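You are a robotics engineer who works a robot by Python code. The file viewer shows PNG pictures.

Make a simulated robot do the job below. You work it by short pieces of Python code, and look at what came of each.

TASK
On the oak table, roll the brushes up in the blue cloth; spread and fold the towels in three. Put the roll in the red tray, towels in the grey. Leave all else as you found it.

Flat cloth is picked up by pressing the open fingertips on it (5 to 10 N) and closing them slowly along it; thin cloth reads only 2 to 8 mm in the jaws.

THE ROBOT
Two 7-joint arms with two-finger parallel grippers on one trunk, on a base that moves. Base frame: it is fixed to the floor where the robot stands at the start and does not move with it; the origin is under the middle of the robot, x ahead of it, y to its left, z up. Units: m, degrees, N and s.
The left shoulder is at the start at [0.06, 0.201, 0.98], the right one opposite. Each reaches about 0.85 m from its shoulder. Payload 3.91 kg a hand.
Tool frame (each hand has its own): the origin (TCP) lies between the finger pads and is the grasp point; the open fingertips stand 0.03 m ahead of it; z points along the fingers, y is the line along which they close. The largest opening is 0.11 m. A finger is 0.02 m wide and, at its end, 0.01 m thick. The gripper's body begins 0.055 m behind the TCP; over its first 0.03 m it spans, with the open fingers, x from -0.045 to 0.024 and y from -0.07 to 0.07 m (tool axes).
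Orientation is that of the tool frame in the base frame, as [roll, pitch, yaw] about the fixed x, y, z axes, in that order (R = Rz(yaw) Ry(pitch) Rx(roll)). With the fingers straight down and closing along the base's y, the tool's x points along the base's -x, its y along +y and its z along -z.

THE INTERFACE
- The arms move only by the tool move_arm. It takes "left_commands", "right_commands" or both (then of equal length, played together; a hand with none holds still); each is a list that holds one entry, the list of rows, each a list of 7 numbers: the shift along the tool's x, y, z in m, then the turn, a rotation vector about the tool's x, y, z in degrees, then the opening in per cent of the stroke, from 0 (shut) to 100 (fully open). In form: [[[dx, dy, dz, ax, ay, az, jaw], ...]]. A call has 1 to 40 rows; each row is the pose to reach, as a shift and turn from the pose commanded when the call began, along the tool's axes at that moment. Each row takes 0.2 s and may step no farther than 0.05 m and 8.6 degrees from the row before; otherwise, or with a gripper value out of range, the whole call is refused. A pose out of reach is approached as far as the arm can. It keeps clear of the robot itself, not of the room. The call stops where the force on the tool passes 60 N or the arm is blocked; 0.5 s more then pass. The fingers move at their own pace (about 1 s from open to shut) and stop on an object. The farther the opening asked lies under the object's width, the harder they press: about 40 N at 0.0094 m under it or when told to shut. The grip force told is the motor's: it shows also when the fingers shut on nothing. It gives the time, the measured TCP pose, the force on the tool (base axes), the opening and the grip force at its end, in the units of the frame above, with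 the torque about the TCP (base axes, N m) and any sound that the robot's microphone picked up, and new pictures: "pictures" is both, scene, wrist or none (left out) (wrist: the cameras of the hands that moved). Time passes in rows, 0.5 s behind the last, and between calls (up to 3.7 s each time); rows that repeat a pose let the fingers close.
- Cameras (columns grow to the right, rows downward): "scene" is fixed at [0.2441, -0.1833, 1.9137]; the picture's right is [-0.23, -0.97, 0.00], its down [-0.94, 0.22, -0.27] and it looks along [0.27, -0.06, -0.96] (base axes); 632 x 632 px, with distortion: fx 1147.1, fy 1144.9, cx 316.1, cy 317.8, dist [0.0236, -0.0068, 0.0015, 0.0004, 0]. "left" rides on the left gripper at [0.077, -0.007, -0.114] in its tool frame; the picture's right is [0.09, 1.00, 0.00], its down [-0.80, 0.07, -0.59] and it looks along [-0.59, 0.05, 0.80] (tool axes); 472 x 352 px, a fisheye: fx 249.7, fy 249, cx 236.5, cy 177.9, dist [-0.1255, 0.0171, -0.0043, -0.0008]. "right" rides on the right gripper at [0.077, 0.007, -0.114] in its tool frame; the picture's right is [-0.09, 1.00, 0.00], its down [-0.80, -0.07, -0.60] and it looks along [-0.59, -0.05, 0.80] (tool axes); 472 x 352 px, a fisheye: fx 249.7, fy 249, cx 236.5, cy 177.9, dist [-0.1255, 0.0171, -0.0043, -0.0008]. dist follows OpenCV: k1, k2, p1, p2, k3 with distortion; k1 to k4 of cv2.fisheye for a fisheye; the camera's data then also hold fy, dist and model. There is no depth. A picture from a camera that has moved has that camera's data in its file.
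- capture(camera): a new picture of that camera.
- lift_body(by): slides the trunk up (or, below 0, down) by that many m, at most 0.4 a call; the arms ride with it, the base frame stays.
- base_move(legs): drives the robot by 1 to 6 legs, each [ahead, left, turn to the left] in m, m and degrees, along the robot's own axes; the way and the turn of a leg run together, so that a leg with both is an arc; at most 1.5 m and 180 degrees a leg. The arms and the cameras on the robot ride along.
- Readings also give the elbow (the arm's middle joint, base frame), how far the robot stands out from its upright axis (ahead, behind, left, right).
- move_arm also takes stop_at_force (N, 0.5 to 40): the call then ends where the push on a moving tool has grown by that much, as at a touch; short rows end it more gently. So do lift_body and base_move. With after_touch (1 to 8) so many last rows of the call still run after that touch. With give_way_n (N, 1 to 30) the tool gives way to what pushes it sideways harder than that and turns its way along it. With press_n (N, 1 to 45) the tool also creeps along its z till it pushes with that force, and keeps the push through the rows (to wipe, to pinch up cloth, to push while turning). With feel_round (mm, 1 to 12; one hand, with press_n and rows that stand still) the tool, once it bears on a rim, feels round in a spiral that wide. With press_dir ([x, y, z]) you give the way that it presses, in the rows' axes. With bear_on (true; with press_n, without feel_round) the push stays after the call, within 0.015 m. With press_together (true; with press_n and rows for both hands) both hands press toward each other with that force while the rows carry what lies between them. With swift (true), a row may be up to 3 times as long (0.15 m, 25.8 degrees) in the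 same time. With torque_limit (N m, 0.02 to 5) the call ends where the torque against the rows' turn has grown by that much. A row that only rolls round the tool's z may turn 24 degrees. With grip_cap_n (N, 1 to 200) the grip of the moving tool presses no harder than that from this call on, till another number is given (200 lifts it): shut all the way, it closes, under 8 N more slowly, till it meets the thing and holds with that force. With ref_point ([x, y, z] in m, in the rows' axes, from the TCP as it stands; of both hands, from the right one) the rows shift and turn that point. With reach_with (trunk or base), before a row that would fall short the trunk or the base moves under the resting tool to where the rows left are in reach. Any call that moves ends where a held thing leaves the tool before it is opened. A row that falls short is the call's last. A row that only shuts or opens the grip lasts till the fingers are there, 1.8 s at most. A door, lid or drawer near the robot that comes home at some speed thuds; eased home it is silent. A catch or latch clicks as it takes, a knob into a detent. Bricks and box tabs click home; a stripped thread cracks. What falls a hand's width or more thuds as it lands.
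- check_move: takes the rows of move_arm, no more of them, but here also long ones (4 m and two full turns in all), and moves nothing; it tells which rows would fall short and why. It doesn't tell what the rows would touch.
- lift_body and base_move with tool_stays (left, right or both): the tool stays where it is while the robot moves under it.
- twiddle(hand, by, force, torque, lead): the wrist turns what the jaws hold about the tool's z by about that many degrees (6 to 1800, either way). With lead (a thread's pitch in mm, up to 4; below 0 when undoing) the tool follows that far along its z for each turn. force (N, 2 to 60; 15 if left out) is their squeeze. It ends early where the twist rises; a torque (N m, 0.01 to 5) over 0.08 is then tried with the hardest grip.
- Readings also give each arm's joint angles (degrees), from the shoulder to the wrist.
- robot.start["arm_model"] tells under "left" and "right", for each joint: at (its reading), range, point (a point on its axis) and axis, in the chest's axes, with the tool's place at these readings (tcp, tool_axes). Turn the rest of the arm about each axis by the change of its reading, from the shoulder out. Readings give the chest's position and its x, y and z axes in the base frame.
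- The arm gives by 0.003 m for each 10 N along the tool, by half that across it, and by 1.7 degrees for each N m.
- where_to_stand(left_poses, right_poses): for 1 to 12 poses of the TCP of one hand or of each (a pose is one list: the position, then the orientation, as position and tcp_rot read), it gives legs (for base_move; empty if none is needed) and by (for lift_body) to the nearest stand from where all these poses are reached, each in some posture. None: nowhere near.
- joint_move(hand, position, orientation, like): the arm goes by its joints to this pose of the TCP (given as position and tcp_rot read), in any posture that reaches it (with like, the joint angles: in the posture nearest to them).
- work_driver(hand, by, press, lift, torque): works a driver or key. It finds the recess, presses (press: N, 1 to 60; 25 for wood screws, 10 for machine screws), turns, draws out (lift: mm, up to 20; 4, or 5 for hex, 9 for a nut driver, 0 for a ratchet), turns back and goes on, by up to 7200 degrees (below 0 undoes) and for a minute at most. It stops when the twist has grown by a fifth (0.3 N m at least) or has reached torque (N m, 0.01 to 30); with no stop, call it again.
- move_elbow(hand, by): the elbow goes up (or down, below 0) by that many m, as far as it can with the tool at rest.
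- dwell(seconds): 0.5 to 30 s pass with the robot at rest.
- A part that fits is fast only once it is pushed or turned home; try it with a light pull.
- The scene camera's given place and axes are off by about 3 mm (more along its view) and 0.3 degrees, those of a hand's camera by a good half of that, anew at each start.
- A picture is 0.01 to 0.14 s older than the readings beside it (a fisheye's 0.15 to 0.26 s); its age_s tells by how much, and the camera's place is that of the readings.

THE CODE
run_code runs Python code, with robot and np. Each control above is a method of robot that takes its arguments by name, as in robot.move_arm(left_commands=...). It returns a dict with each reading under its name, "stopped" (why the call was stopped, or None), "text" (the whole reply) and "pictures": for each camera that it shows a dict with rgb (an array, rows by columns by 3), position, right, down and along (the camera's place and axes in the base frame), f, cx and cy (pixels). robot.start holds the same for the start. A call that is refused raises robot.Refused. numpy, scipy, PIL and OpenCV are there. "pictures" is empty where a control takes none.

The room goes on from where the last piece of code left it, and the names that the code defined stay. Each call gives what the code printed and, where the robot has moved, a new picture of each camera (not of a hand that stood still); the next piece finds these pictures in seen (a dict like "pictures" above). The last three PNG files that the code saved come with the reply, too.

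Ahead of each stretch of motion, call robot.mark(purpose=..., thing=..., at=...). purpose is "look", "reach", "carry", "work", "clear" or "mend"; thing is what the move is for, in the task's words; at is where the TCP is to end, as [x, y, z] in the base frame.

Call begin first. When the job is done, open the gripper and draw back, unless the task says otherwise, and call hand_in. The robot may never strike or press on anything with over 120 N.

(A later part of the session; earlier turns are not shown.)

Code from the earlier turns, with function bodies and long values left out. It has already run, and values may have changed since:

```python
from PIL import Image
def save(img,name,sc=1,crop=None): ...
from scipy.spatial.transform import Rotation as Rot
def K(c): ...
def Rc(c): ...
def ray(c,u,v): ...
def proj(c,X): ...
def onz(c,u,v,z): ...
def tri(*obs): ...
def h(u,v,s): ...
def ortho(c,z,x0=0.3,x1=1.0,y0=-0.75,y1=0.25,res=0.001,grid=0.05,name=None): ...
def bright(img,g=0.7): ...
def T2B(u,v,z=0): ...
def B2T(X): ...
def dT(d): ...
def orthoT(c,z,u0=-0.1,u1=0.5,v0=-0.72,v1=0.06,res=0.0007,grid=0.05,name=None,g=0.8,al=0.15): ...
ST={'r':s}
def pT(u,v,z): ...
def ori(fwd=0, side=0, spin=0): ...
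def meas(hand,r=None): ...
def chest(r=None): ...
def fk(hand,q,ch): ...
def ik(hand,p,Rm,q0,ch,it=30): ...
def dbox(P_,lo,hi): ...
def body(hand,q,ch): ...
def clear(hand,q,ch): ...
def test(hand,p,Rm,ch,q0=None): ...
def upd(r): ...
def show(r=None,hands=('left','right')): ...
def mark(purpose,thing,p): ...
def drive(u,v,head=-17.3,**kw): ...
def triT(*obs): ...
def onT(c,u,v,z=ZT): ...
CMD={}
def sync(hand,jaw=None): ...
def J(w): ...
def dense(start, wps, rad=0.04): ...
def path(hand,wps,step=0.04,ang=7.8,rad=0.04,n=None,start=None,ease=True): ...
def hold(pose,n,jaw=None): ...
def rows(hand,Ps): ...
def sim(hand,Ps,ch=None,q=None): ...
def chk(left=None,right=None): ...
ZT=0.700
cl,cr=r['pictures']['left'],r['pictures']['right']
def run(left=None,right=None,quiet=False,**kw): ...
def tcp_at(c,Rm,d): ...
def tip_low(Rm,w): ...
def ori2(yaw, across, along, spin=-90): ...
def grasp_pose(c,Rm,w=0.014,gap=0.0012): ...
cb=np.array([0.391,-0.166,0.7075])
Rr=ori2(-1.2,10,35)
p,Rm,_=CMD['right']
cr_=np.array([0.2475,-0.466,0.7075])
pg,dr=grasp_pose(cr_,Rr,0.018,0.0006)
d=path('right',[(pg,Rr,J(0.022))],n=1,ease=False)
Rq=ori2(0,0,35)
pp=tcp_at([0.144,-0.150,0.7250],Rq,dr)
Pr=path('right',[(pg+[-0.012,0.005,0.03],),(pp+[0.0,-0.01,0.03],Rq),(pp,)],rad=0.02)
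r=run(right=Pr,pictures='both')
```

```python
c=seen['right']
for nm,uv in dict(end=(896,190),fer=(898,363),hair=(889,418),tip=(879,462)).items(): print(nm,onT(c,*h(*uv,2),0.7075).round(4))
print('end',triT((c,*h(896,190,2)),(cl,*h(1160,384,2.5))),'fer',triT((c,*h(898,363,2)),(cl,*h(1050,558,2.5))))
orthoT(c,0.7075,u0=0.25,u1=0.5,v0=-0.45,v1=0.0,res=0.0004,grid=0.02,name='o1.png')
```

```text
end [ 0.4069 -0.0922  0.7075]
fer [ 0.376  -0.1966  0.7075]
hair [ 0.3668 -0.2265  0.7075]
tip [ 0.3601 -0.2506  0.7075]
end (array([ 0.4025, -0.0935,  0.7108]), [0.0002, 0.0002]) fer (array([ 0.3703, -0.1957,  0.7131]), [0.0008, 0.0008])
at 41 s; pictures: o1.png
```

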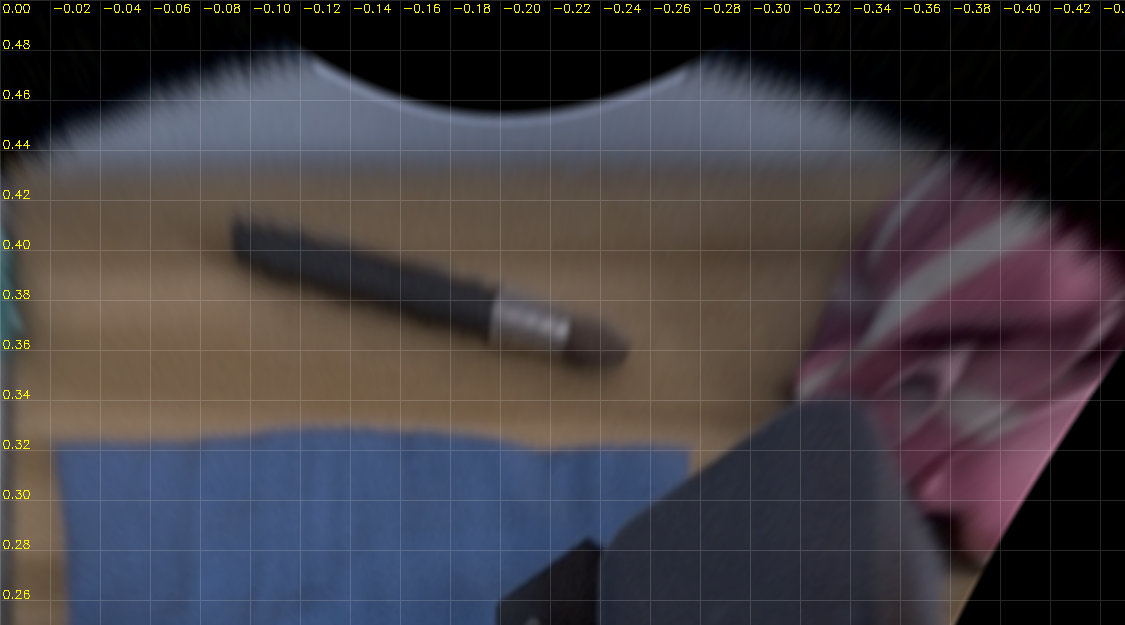

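```python
Rb=ori2(-31,8,50); cb=np.array([0.388,-0.161,0.7075]); pg,db=grasp_pose(cb,Rb,0.036,0.001)
o=hold(CMD['right'],3,J(0.021)); p,Rm,_=o[-1]
Pr=o+path('right',[(p-Rm[:,2]*0.03,),([0.22,-0.205,0.768],ori2(-18,8,48),J(0.036)),(pg-Rb[:,2]*0.035,Rb),(pg-Rb[:,2]*0.014,)],start=o[-1],rad=0.02,step=0.035)
sim('right',Pr); ck=robot.check_move(right_commands=[rows('right',Pr)])['text']; print(ck)
assert 'every row is in reach' in ck
mark('reach','black brush',pg)
r=run(right=Pr,pictures='both')
orthoT(r['pictures']['scene'],0.712,u0=0.0,u1=0.36,v0=-0.33,v1=0.03,res=0.0004,name='o1.png')
save(bright(r['pictures']['right']['rgb']),'r.png',2)
orthoT(r['pictures']['right'],0.7075,u0=0.28,u1=0.48,v0=-0.26,v1=-0.04,res=0.0003,grid=0.02,name='o2.png'); print(pg,db)
```

```text
sim right 13 rows; min clr shelf/table/wall [0.046 0.032 0.047] at [10 12 12] err 0.0001 q [-7, 90, 15, 33, 10, 27, 107]
every row is in reach
t 44.3 stopped: None chest [-0.383 -0.279  0.98 ]
  right p [ 0.3638 -0.1922  0.7407] z [ 0.47  0.61 -0.64] y [ 0.85 -0.51  0.14] F [ 0.3  0.5 -0.1] w 0.0368 gf 0.1 q [-8, 89, 13, 33, 12, 27, 106] clr (0.057, 0.034, 0.048)
  > right joints allow a turn about the tool's z of: [70.0, -300.0]
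[ 0.37017459 -0.18409599  0.7315787 ] 0.037827948930035236
at 44 s; pictures: scene, right, o1.png, r.png, o2.png
```

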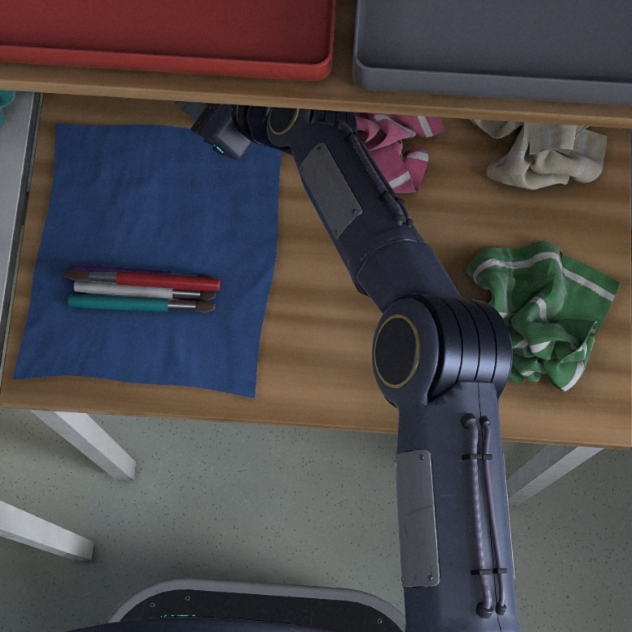

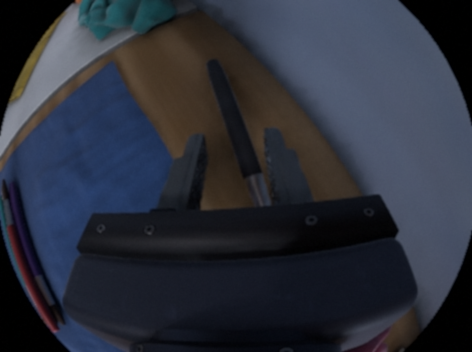

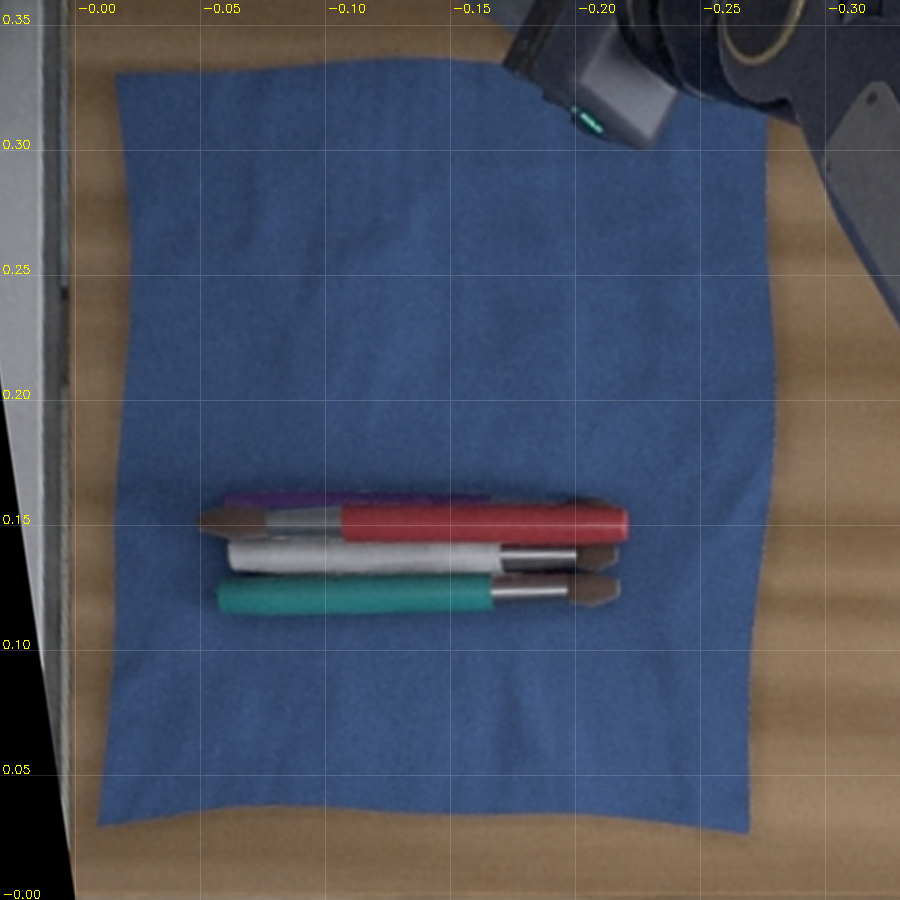

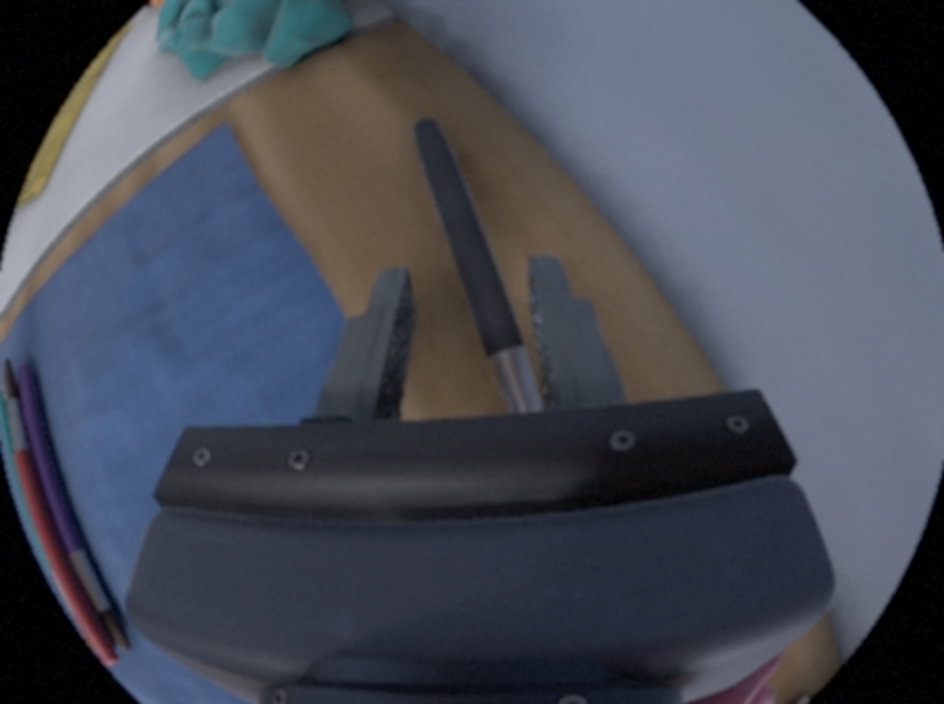

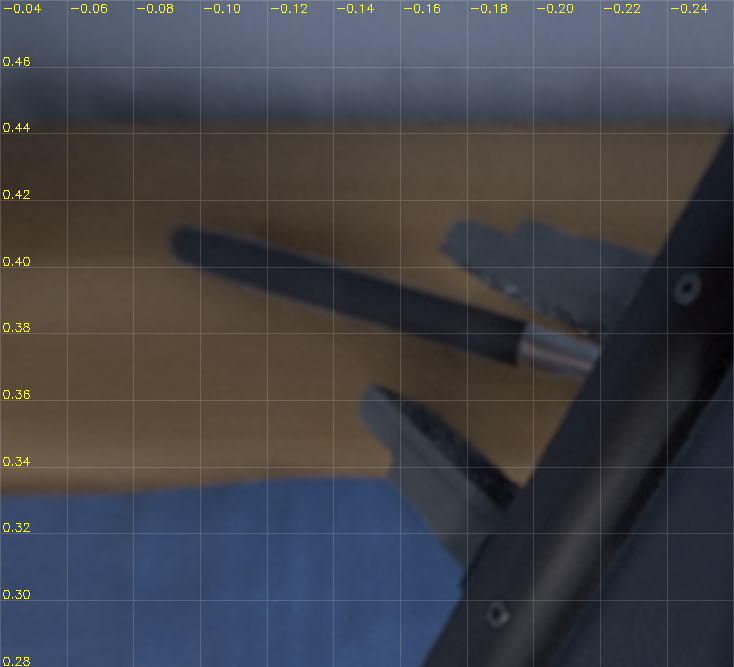

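```python
cb=np.array([0.3905,-0.159,0.7075]); pg1,_=grasp_pose(cb,Rb,0.036,0.001); pg,db=grasp_pose(cb,Rb,0.018,0.0006)
d=path('right',[(pg1,Rb)],step=0.008,ease=False)+[[pg1,Rb,J(0.024)],[(pg1+pg)/2,Rb,J(0.02)],[pg,Rb,0.]]
r=run(right=d+hold(d[-1],2,0.),grip_cap_n=15,pictures='none')
assert r['right_grip_width']>0.008
Rq=ori2(0,0,50); pp=tcp_at([0.1275,-0.1215,0.7255],Rq,db)
mark('carry','black brush',pp)
Pr=path('right',[(pg+[-0.012,-0.005,0.028],),([0.16,-0.155,0.778],ori2(-4,2,50)),(pp+[0.0,0,0.02],Rq),(pp+[0,0,0.004],)],rad=0.02,step=0.035)
sim('right',Pr)
r=run(right=Pr,pictures='both')
orthoT(r['pictures']['scene'],0.722,u0=0.0,u1=0.36,v0=-0.33,v1=0.03,res=0.0004,name='o1.png')
save(bright(r['pictures']['right']['rgb']),'r.png',2)
```

```text
t 47.5 stopped: None chest [-0.383 -0.279  0.98 ]
  right p [ 0.3747 -0.1804  0.73  ] z [ 0.47  0.61 -0.64] y [ 0.85 -0.51  0.14] F [-0.2  0.4  0.9] w 0.0139 gf 11.5 q [-10, 95, 12, 22, 12, 32, 108] clr (0.072, 0.022, 0.037)
  > right joints allow a turn about the tool's z of: [70.0, -290.0]
 sim right 10 rows; min clr shelf/table/wall [0.042 0.037 0.043] at [1 0 0] err 0.0001 q [1, 73, 27, 81, 10, 25, 87]
t 50.0 stopped: None chest [-0.383 -0.279  0.98 ]
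  right p [ 0.1267 -0.148   0.751 ] z [ 0.    0.77 -0.64] y [ 1. -0.  0.] F [-0.2  0.2 -0.2] w 0.0139 gf 12.0 q [2, 73, 28, 82, 7, 24, 90] clr (0.1, 0.053, 0.255)
  > right joints allow a turn about the tool's z of: [120.0, -310.0]
at 50 s; pictures: scene, right, o1.png, r.png
```

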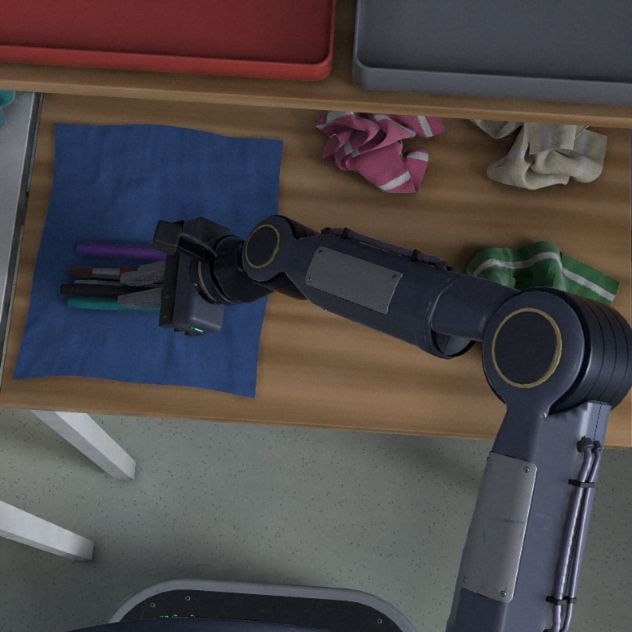

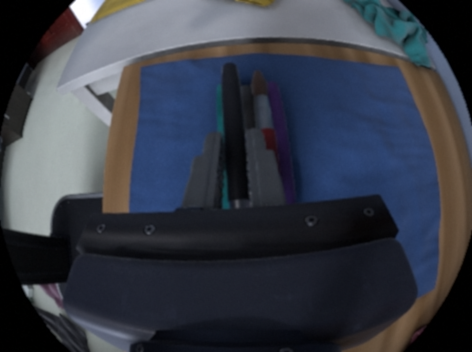

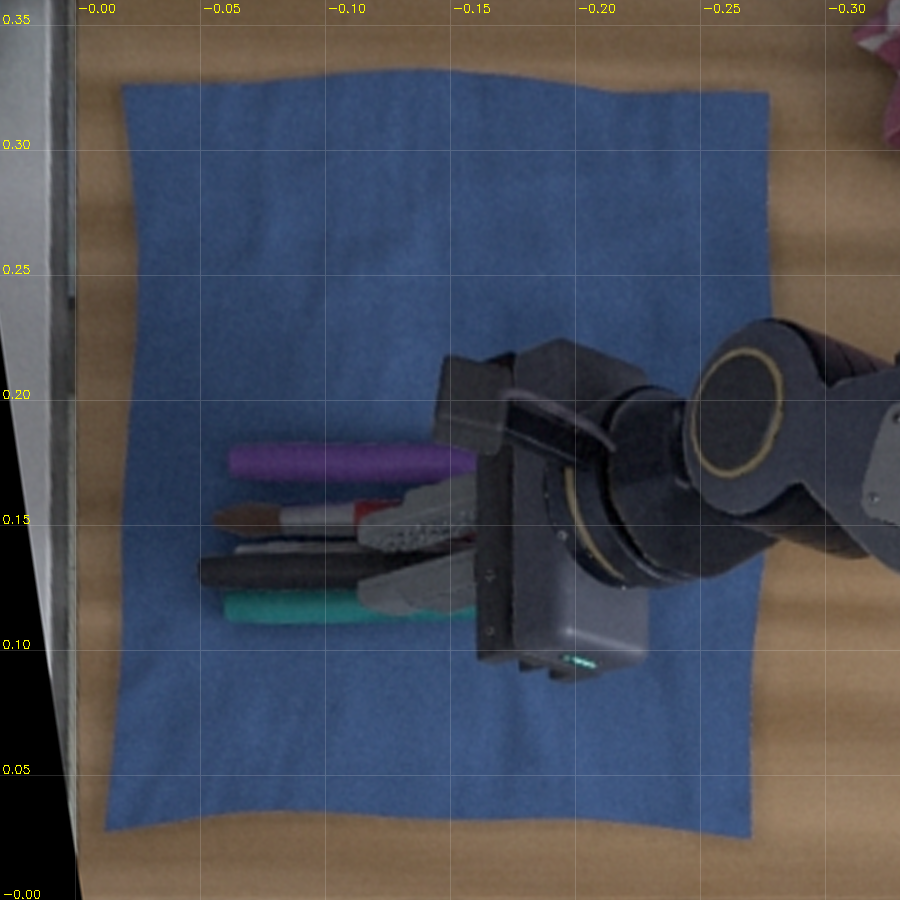

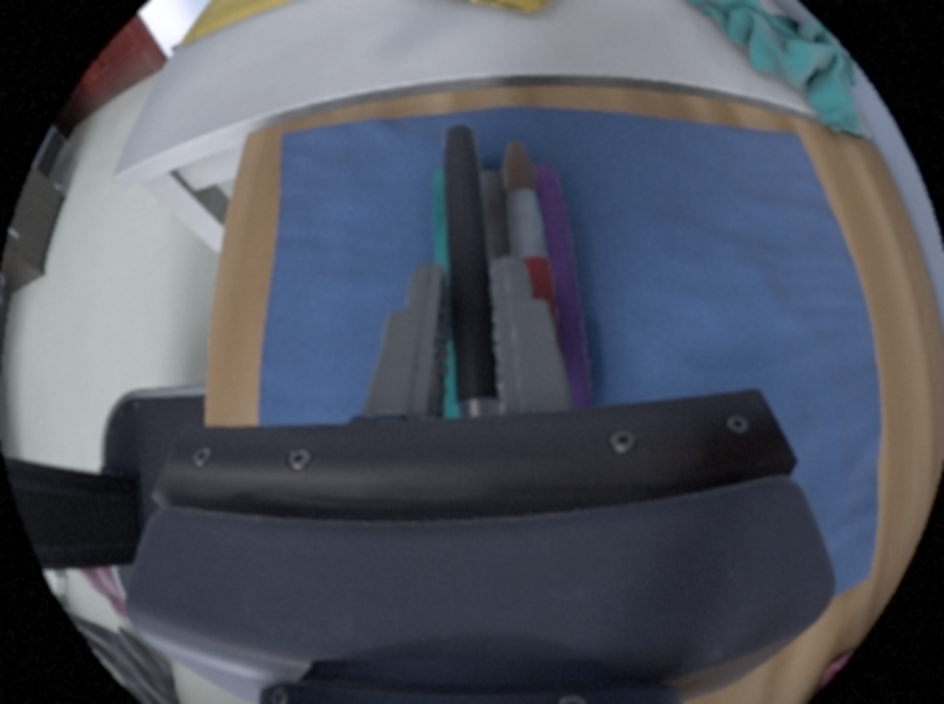

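```python
def tipto(c,Rm,loc=(0,0,0.03)): return np.array(c,float)-Rm@np.array(loc,float)
p,Rm,_=CMD['right']
d=path('right',[(p+[0.0008,-0.005,-0.0015],)],n=1,ease=False); o=d+hold(d[-1],3,J(0.021)); p,Rm,_=o[-1]
Rf=ori(20,0,0)
tl=tipto([0.038,-0.043,0.722],Rf,(0.01,0,0.03)); tr=tipto([0.035,-0.238,0.722],Rf,(0.01,0,0.03))
Pr=o+path('right',[(p-Rm[:,2]*0.035+[0,0,0.01],),(tr+[0.01,0,0.035],ori(19,3,-8),J(0.036)),(tr,Rf)],start=o[-1],rad=0.025)
Pl=hold(CMD['left'],6)+path('left',[(tl+[0,0.01,0.04],ori(18,-2,-5),J(0.036)),(tl,Rf)],n=len(Pr)-6)
chk(Pl,Pr)
mark('reach','blue cloth',tr)
r=run(left=Pl,right=Pr,pictures='both')
orthoT(r['pictures']['scene'],0.712,u0=0.0,u1=0.36,v0=-0.33,v1=0.03,res=0.0004,name='o1.png')
a=orthoT(r['pictures']['left'],0.7015,u0=-0.02,u1=0.12,v0=-0.14,v1=0.02,res=0.00025,grid=0.02)
b=orthoT(r['pictures']['right'],0.7015,u0=-0.02,u1=0.12,v0=-0.32,v1=-0.16,res=0.00025,grid=0.02)
Image.fromarray(np.hstack([a,b])).save('o2.png')
```

```text
sim left 20 rows; min clr shelf/table/wall [0.113 0.097 0.319] at [ 0 19  0] err 0.0002 q [-17, 40, -31, 126, -19, -4, 12]
 sim right 20 rows; min clr shelf/table/wall [0.072 0.05  0.253] at [7 0 0] err 0.0 q [-50, 58, -16, 109, -51, 18, 87]
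 check: every row is in reach
t 56.4 stopped: None chest [-0.384 -0.279  0.979]
  left p [ 0.0374 -0.0447  0.7539] z [ 0.34 -0.   -0.94] y [ 0.  1. -0.] F [ 0.2 -0.3  0. ] w 0.0341 gf 0.1 q [-17, 39, -30, 126, -17, -4, 10] clr (0.206, 0.098, 0.39)
  right p [ 0.0341 -0.239   0.7539] z [ 0.34  0.   -0.94] y [0. 1. 0.] F [0.  0.3 0.4] w 0.0359 gf 0.1 q [-50, 58, -16, 109, -51, 18, 87] clr (0.19, 0.098, 0.394)
  > left joints allow a turn about the tool's z of: [210.0, -270.0]
  > right joints allow a turn about the tool's z of: [190.0, -270.0]
at 56 s; pictures: scene, right, left, o1.png, o2.png
```

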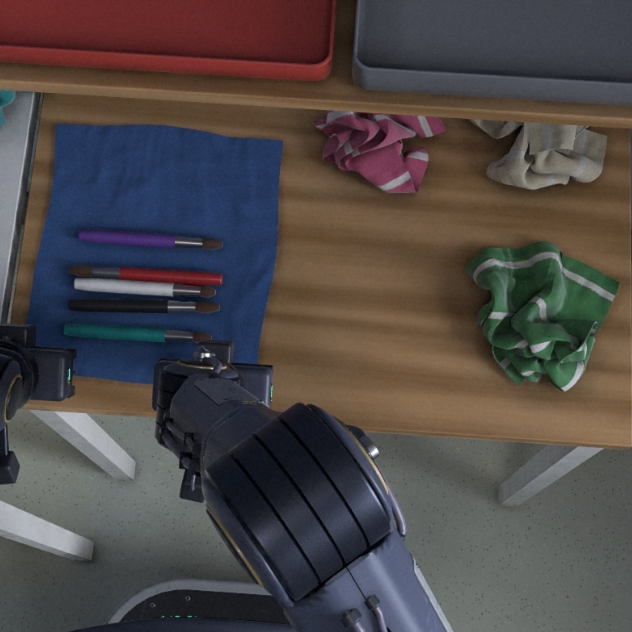

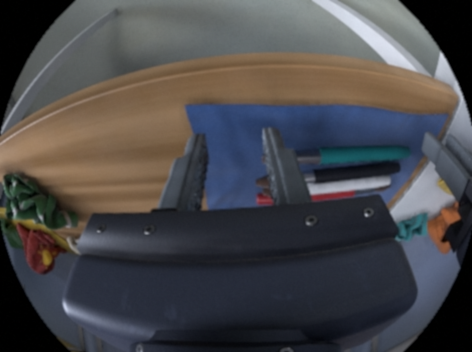

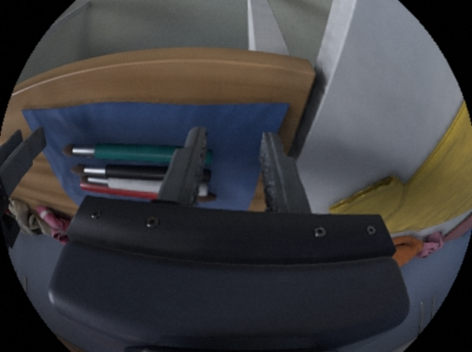

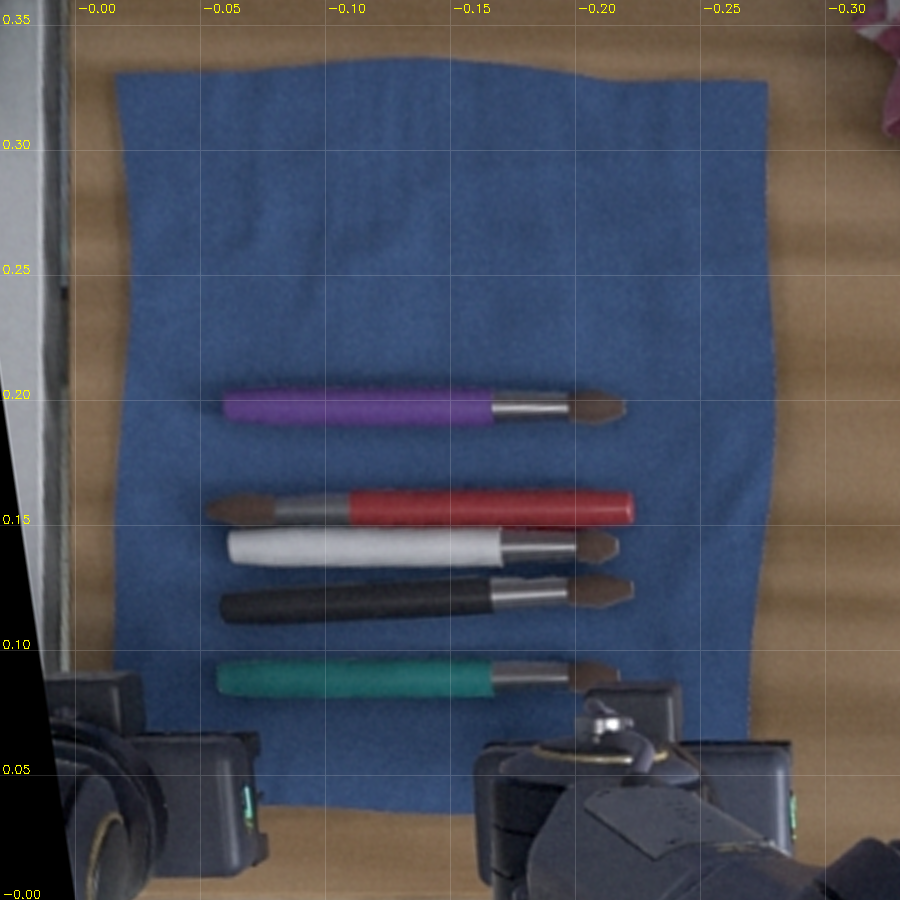

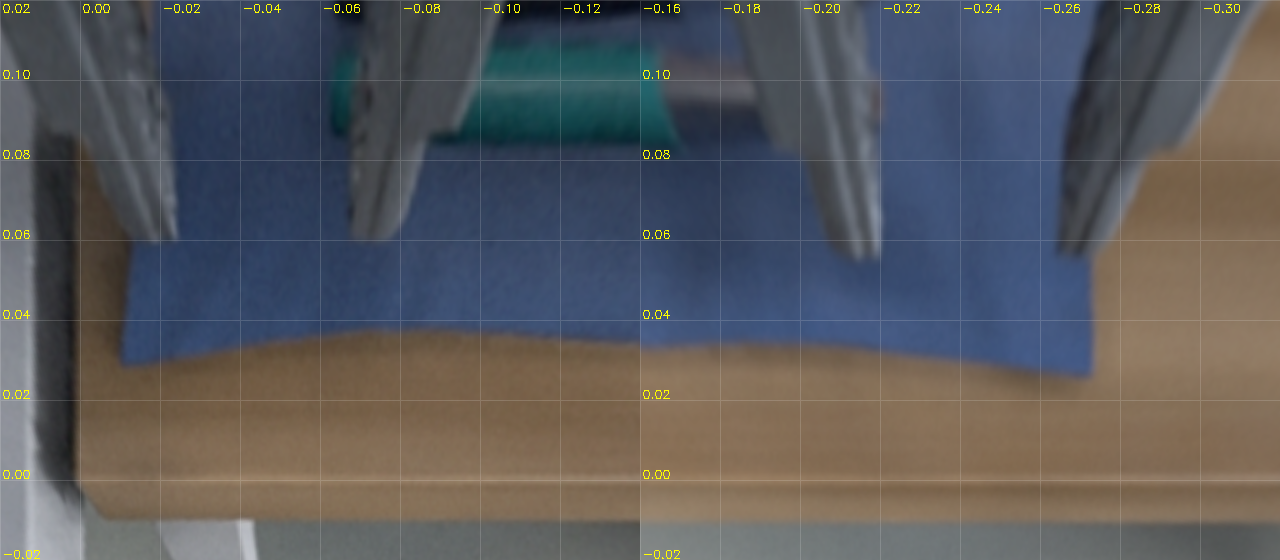

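```python
tl=tipto([0.0415,-0.042,0.7025],Rf,(0.01,0,0.03)); tr=tipto([0.038,-0.242,0.7025],Rf,(0.01,0,0.03))
r=run(left=path('left',[(tl,Rf)],n=3),right=path('right',[(tr,Rf)],n=3),pictures='none')
def pinch_rows(hand,w0,shift=(0,0,0),n0=4,n=7,n1=2):
    p,Rm,_=CMD[hand]; sh=np.array(shift,float)
    return hold([p,Rm,J(w0)],n0)+[[p+sh*t,Rm,J(w0*(1-t))] for t in np.linspace(0,1,n+1)[1:]]+hold([p+sh,Rm,0.],n1)
def pdir(hand): return [float(x) for x in CMD[hand][1].T@[0,0,-1.]]
mark('work','blue cloth',tr)
r=run(left=pinch_rows('left',0.036,(0,-0.005,0)),right=pinch_rows('right',0.036,(0,0.005,0)),press_n=7,press_dir=pdir('left'),grip_cap_n=30,pictures='wrist')
def wr(r=None,sc=2,crop=None):
    P_=(r or ST['r'])['pictures']; ims=[bright(P_[k]['rgb']) for k in ('left','right') if k in P_]
    if crop: ims=[i[crop[1]:crop[3],crop[0]:crop[2]] for i in ims]
    save(np.hstack(ims),'w.png',sc)
wr(sc=3,crop=(120,40,360,240))
```

```text
t 57.5 stopped: None chest [-0.384 -0.279  0.979]
  left p [ 0.0402 -0.0419  0.7342] z [ 0.35  0.   -0.94] y [-0.  1.  0.] F [-0.  -0.2  0.1] w 0.0341 gf 0.0 q [-15, 43, -30, 125, -16, -8, 10] clr (0.209, 0.078, 0.388)
  right p [ 0.0377 -0.2414  0.7342] z [ 0.34  0.   -0.94] y [-0.  1.  0.] F [0.3 0.4 0. ] w 0.0359 gf 0.0 q [-51, 61, -19, 108, -52, 14, 89] clr (0.193, 0.079, 0.39)
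  > left joints allow a turn about the tool's z of: [160.0, -310.0]
  > right joints allow a turn about the tool's z of: [190.0, -280.0]
t 65.8 stopped: None chest [-0.384 -0.279  0.979]
  left p [ 0.0411 -0.0483  0.7327] z [ 0.35 -0.   -0.94] y [ 0.  1. -0.] F [ 0.1 -3.1  7.2] w 0.0009 gf 40.1 q [-16, 44, -30, 125, -16, -8, 10] clr (0.209, 0.076, 0.387)
  right p [ 0.0376 -0.2345  0.7328] z [ 0.35  0.01 -0.94] y [-0.    1.    0.01] F [-0.3  2.9  5.8] w 0.0018 gf 40.1 q [-51, 62, -19, 108, -52, 14, 89] clr (0.194, 0.077, 0.39)
  > left joints allow a turn about the tool's z of: [140.0, -310.0]
  > right joints allow a turn about the tool's z of: [190.0, -280.0]
at 66 s; pictures: scene, right, left, w.png
```

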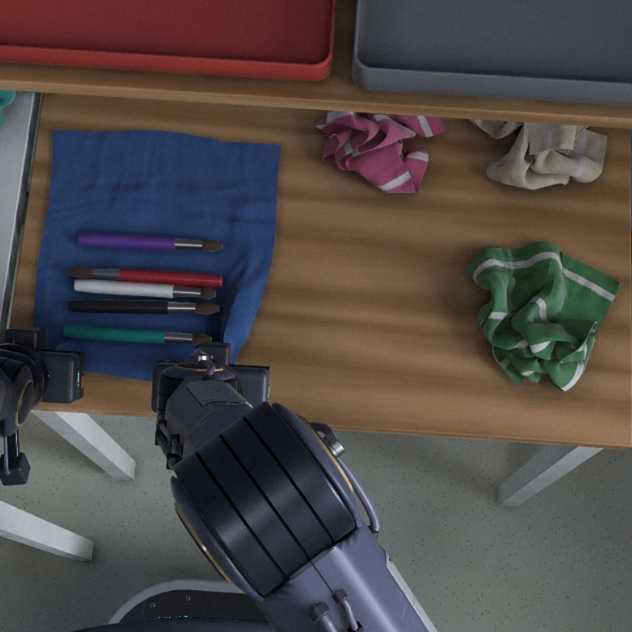

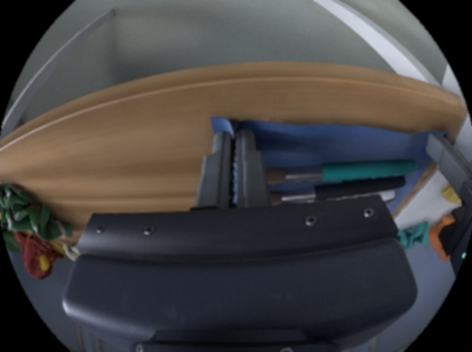

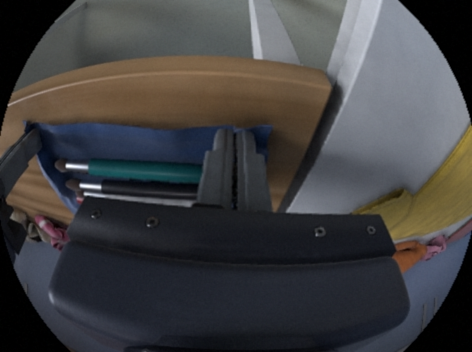

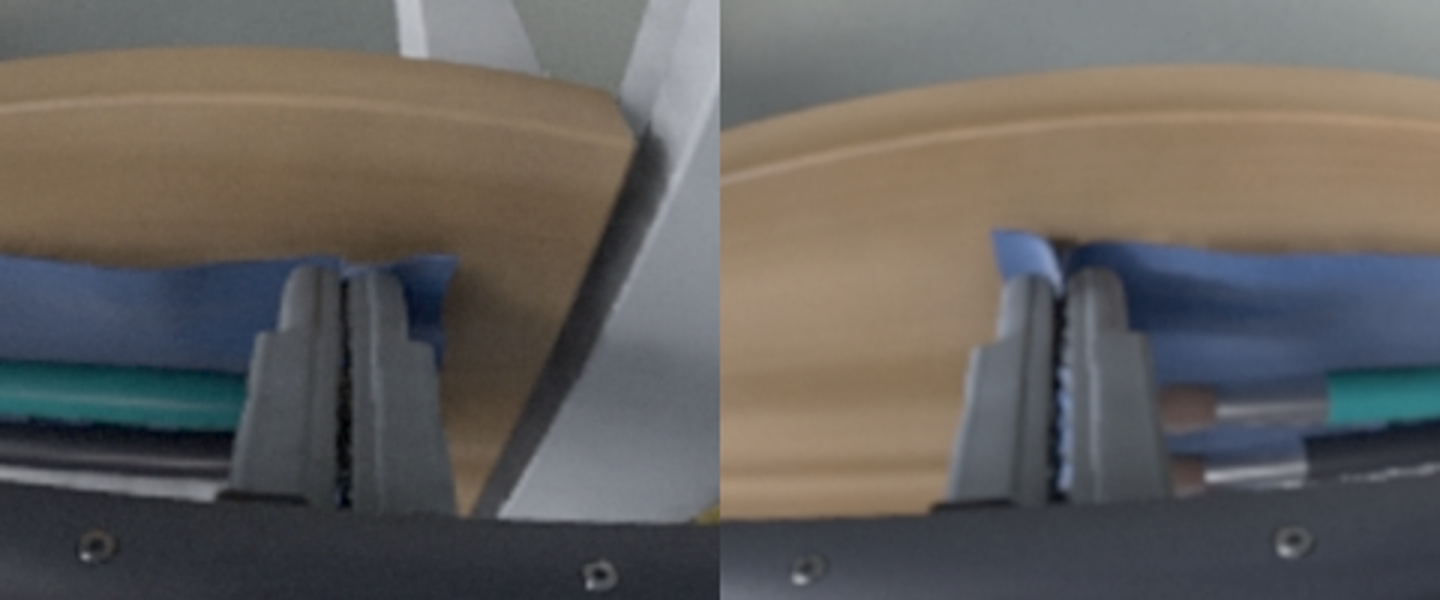

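```python
vL,vR=-0.051,-0.2325
def both(wps,**kw):
    # wps: list of (u,z,fwd tilt,[dv]) for the fingertips of both hands
    out=[]
    for hd,v,sg in (('left',vL,1),('right',vR,-1)):
        W=[]
        for w in wps:
            Rm=ori(w[2],0,0); dv=w[3] if len(w)>3 else 0
            W.append((tipto([w[0],v+sg*dv,w[1]],Rm),Rm))
        out.append(W)
    a=path('left',out[0],**kw); kw['n']=len(a); b=path('right',out[1],**kw)
    return a,b
Pl,Pr=both([(0.058,0.733,20),(0.10,0.752,20)],step=0.012,rad=0.02)
r=run(left=Pl,right=Pr,pictures='both'); wr()
```

```text
t 67.8 stopped: None chest [-0.384 -0.279  0.979]
  left p [ 0.0893 -0.0502  0.7791] z [ 0.34  0.01 -0.94] y [-0.  1.  0.] F [ 0.  -0.4  0. ] w 0.0008 gf 39.9 q [-17, 38, -27, 116, -15, 8, 10] clr (0.149, 0.123, 0.338)
  right p [ 0.0887 -0.2336  0.7789] z [ 0.34 -0.01 -0.94] y [ 0.    1.   -0.01] F [ 0.1  1.1 -0.1] w 0.0018 gf 40.1 q [-41, 56, -10, 99, -47, 28, 75] clr (0.133, 0.123, 0.339)
  > left joints allow a turn about the tool's z of: [230.0, -240.0]
  > right joints allow a turn about the tool's z of: [180.0, -260.0]
at 68 s; pictures: scene, right, left, w.png
```

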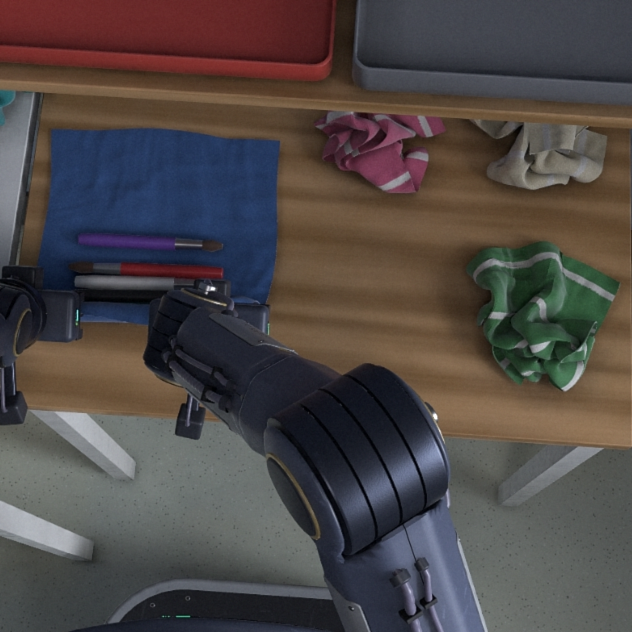

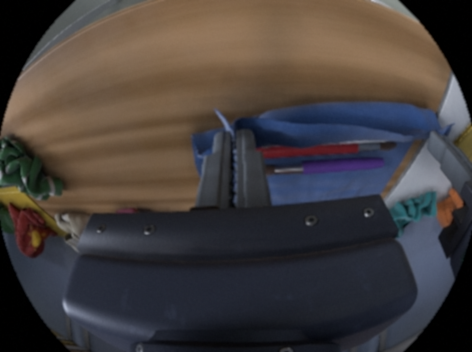

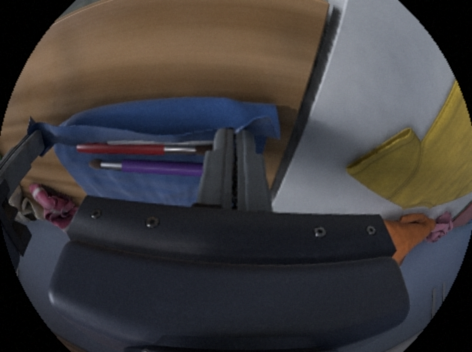

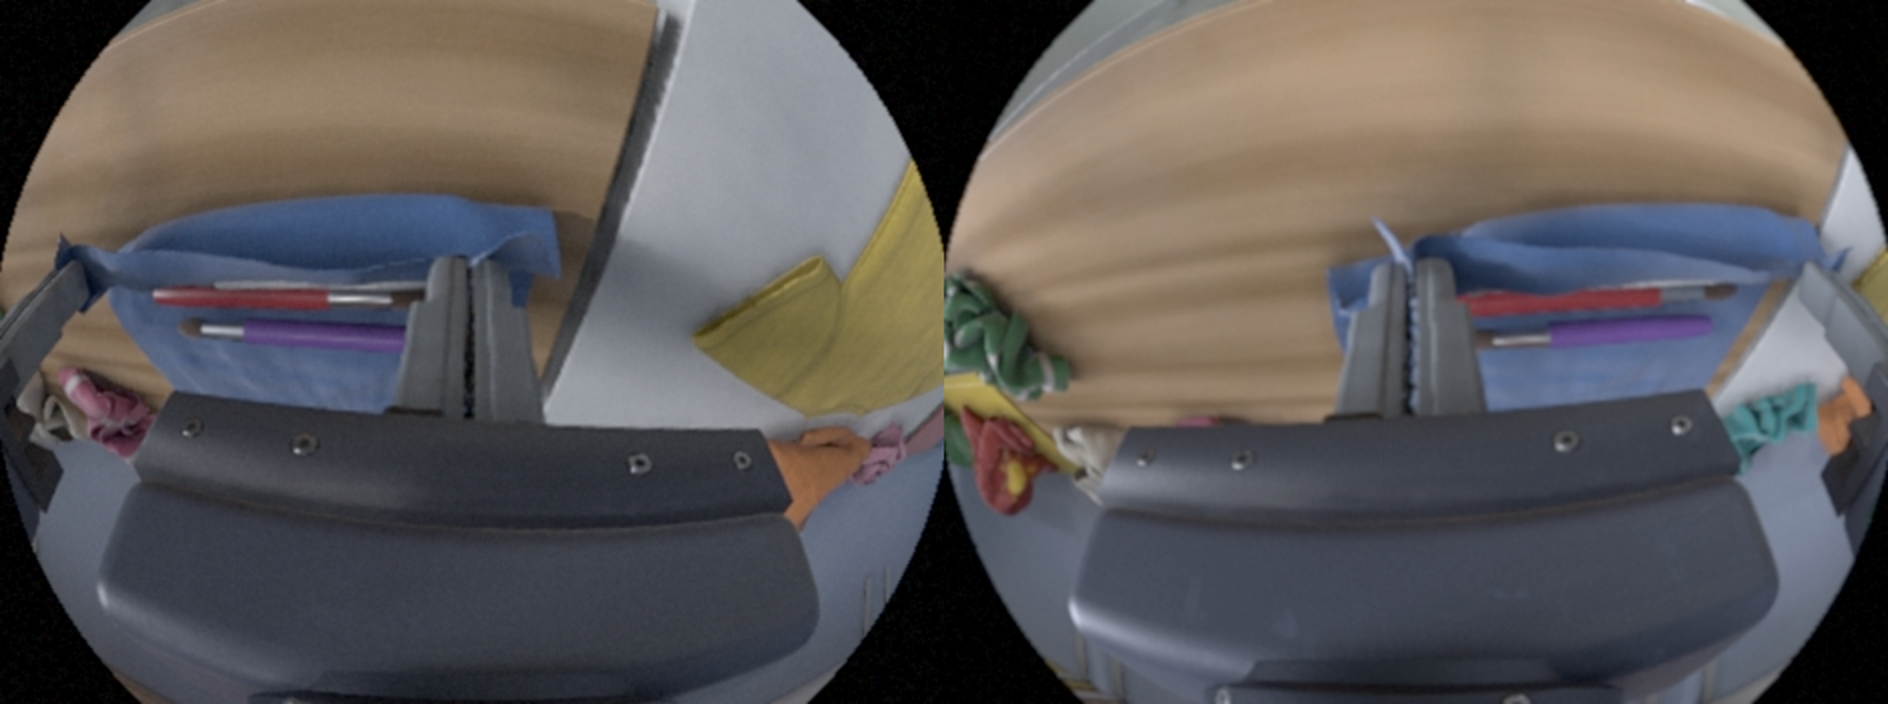

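```python
Pl,Pr=both([(0.16,0.737,20),(0.215,0.729,16),(0.228,0.716,12)],step=0.008,rad=0.015)
sim('left',Pl);sim('right',Pr)
r=run(left=Pl,right=Pr,pictures='both'); wr()
orthoT(r['pictures']['scene'],0.712,u0=0.0,u1=0.36,v0=-0.33,v1=0.03,res=0.0004,name='o1.png')
```

```text
sim left 19 rows; min clr shelf/table/wall [0.026 0.094 0.196] at [18 18 18] err 0.0002 q [-5, 56, -16, 78, -11, 34, 5]
 sim right 19 rows; min clr shelf/table/wall [0.025 0.094 0.196] at [16 18 18] err 0.0002 q [-21, 73, 5, 60, -37, 49, 46]
t 72.1 stopped: None chest [-0.383 -0.279  0.979]
  left p [ 0.2217 -0.0514  0.7456] z [ 0.21 -0.01 -0.98] y [-0.    1.   -0.01] F [ 0.2 -0.4  0.2] w 0.0008 gf 40.5 q [-5, 56, -15, 79, -11, 33, 4] clr (0.027, 0.095, 0.197)
  right p [ 0.2217 -0.2325  0.7457] z [ 0.21 -0.   -0.98] y [-0.  1. -0.] F [-0.4  1.   2.4] w 0.0018 gf 40.4 q [-22, 73, 4, 61, -36, 48, 46] clr (0.024, 0.095, 0.197)
  > left joints allow a turn about the tool's z of: [210.0, -210.0]
  > right joints allow a turn about the tool's z of: [160.0, -230.0]
at 72 s; pictures: scene, right, left, w.png, o1.png
```

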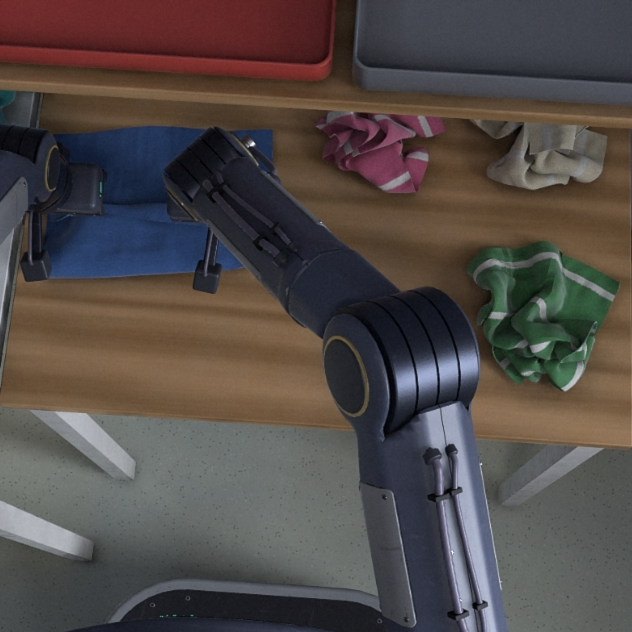

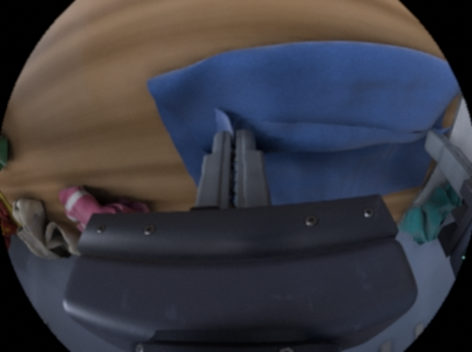

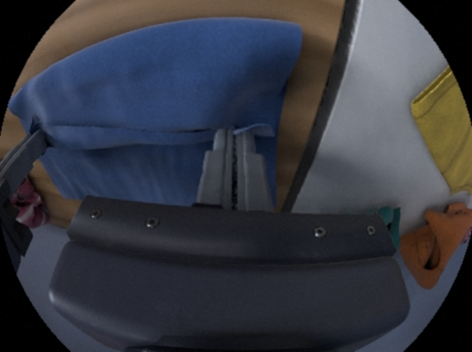

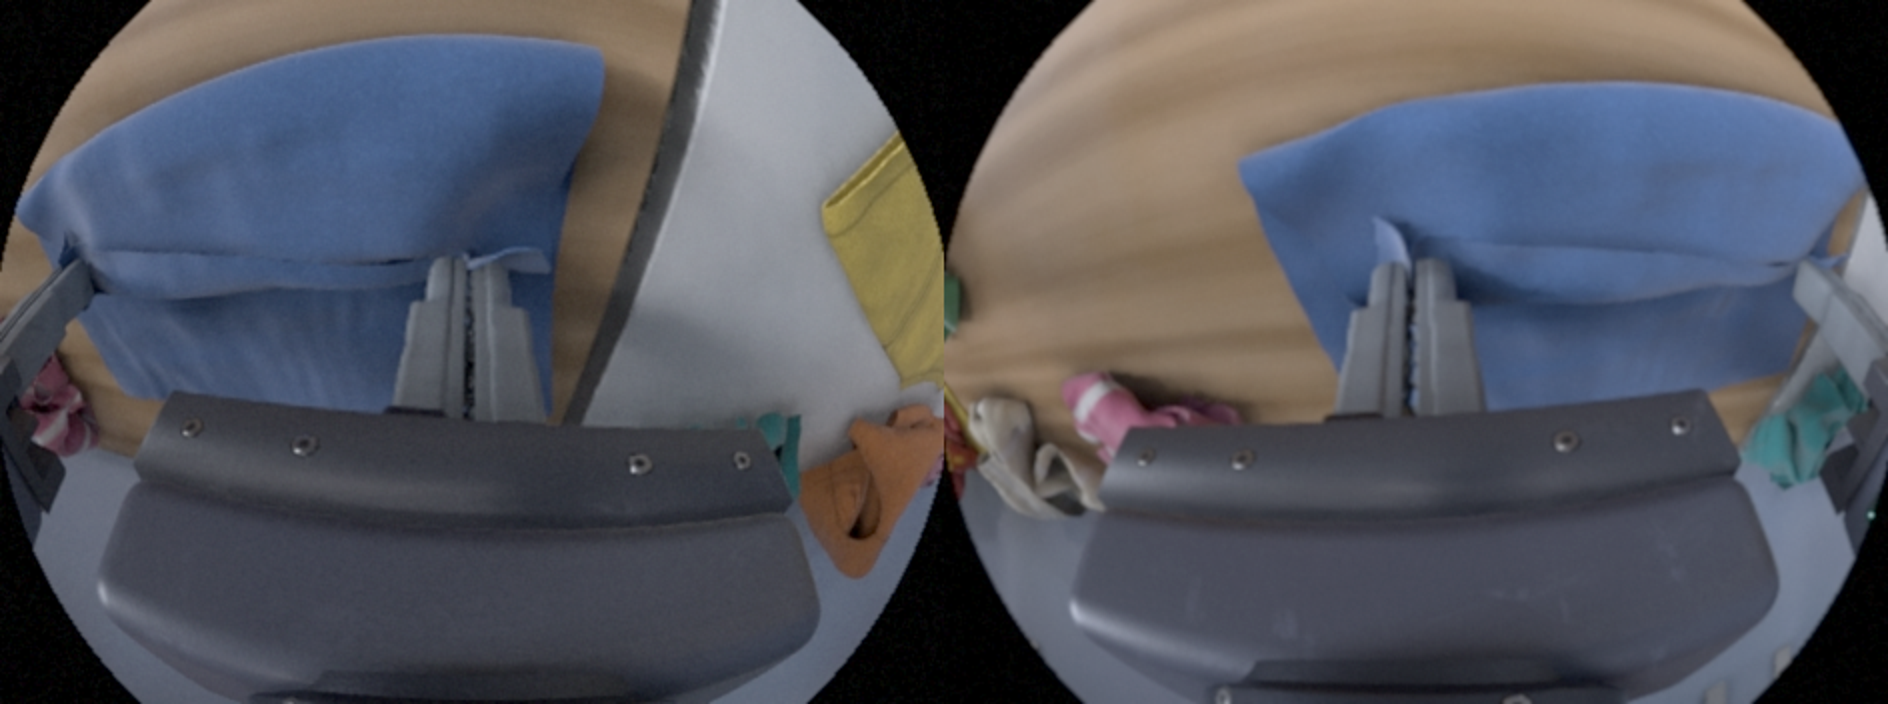

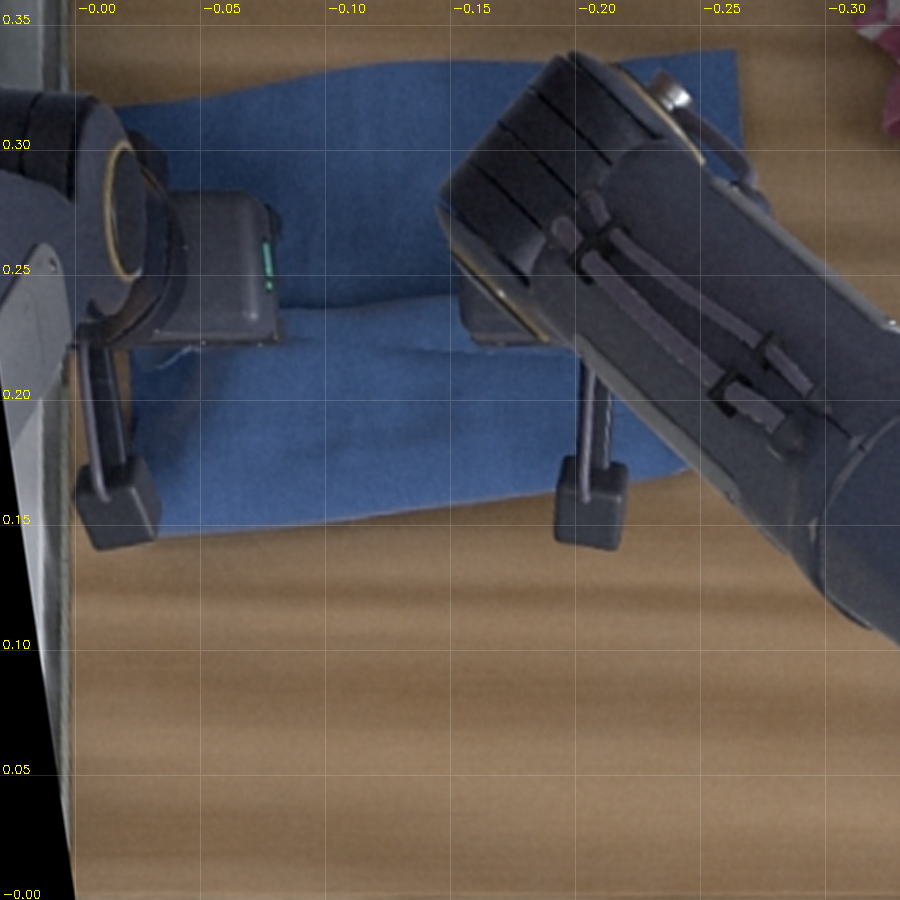

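```python
def tips(hd,wps,**kw):
    return path(hd,[(tipto(w[0],w[1]),w[1],w[2] if len(w)>2 else None) for w in wps],**kw)
Pl=tips('left',[([0.245,vL+0.001,0.718],ori(18)),([0.247,vL+0.001,0.7075],ori(18))],step=0.008,rad=0.008,n=6)
Pr=tips('right',[([0.254,vR-0.001,0.719],ori(20)),([0.256,vR-0.001,0.708],ori(20))],step=0.008,rad=0.008,n=6)
Pl+=tips('left',[([0.185,vL+0.001,0.7050],ori(4))],start=Pl[-1],n=10)
Pr+=tips('right',[([0.185,vR-0.001,0.7050],ori(4))],start=Pr[-1],n=10)
sim('left',Pl);sim('right',Pr)
r=run(left=Pl,right=Pr,pictures='both'); wr()
orthoT(r['pictures']['scene'],0.712,u0=0.0,u1=0.36,v0=-0.33,v1=0.03,res=0.0004,name='o1.png')
```

```text
sim left 16 rows; min clr shelf/table/wall [0.028 0.081 0.186] at [0 5 5] err 0.0002 q [-5, 56, -16, 81, -11, 39, 4]
 sim right 16 rows; min clr shelf/table/wall [0.026 0.08  0.181] at [0 5 4] err 0.0002 q [-21, 73, 6, 63, -33, 53, 44]
t 75.7 stopped: None chest [-0.383 -0.279  0.98 ]
  left p [ 0.1835 -0.0503  0.7358] z [ 0.07 -0.   -1.  ] y [0. 1. 0.] F [ 0.3 -3.2  1.5] w 0.0008 gf 40.1 q [-5, 56, -16, 81, -11, 39, 4] clr (0.037, 0.089, 0.227)
  right p [ 0.1849 -0.232   0.7365] z [ 0.07  0.01 -1.  ] y [-0.    1.    0.01] F [1.4 3.6 5.6] w 0.0018 gf 40.2 q [-20, 73, 7, 63, -34, 54, 45] clr (0.035, 0.09, 0.214)
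  > left joints allow a turn about the tool's z of: [210.0, -210.0]
  > right joints allow a turn about the tool's z of: [170.0, -230.0]
at 76 s; pictures: scene, right, left, w.png, o1.png
```

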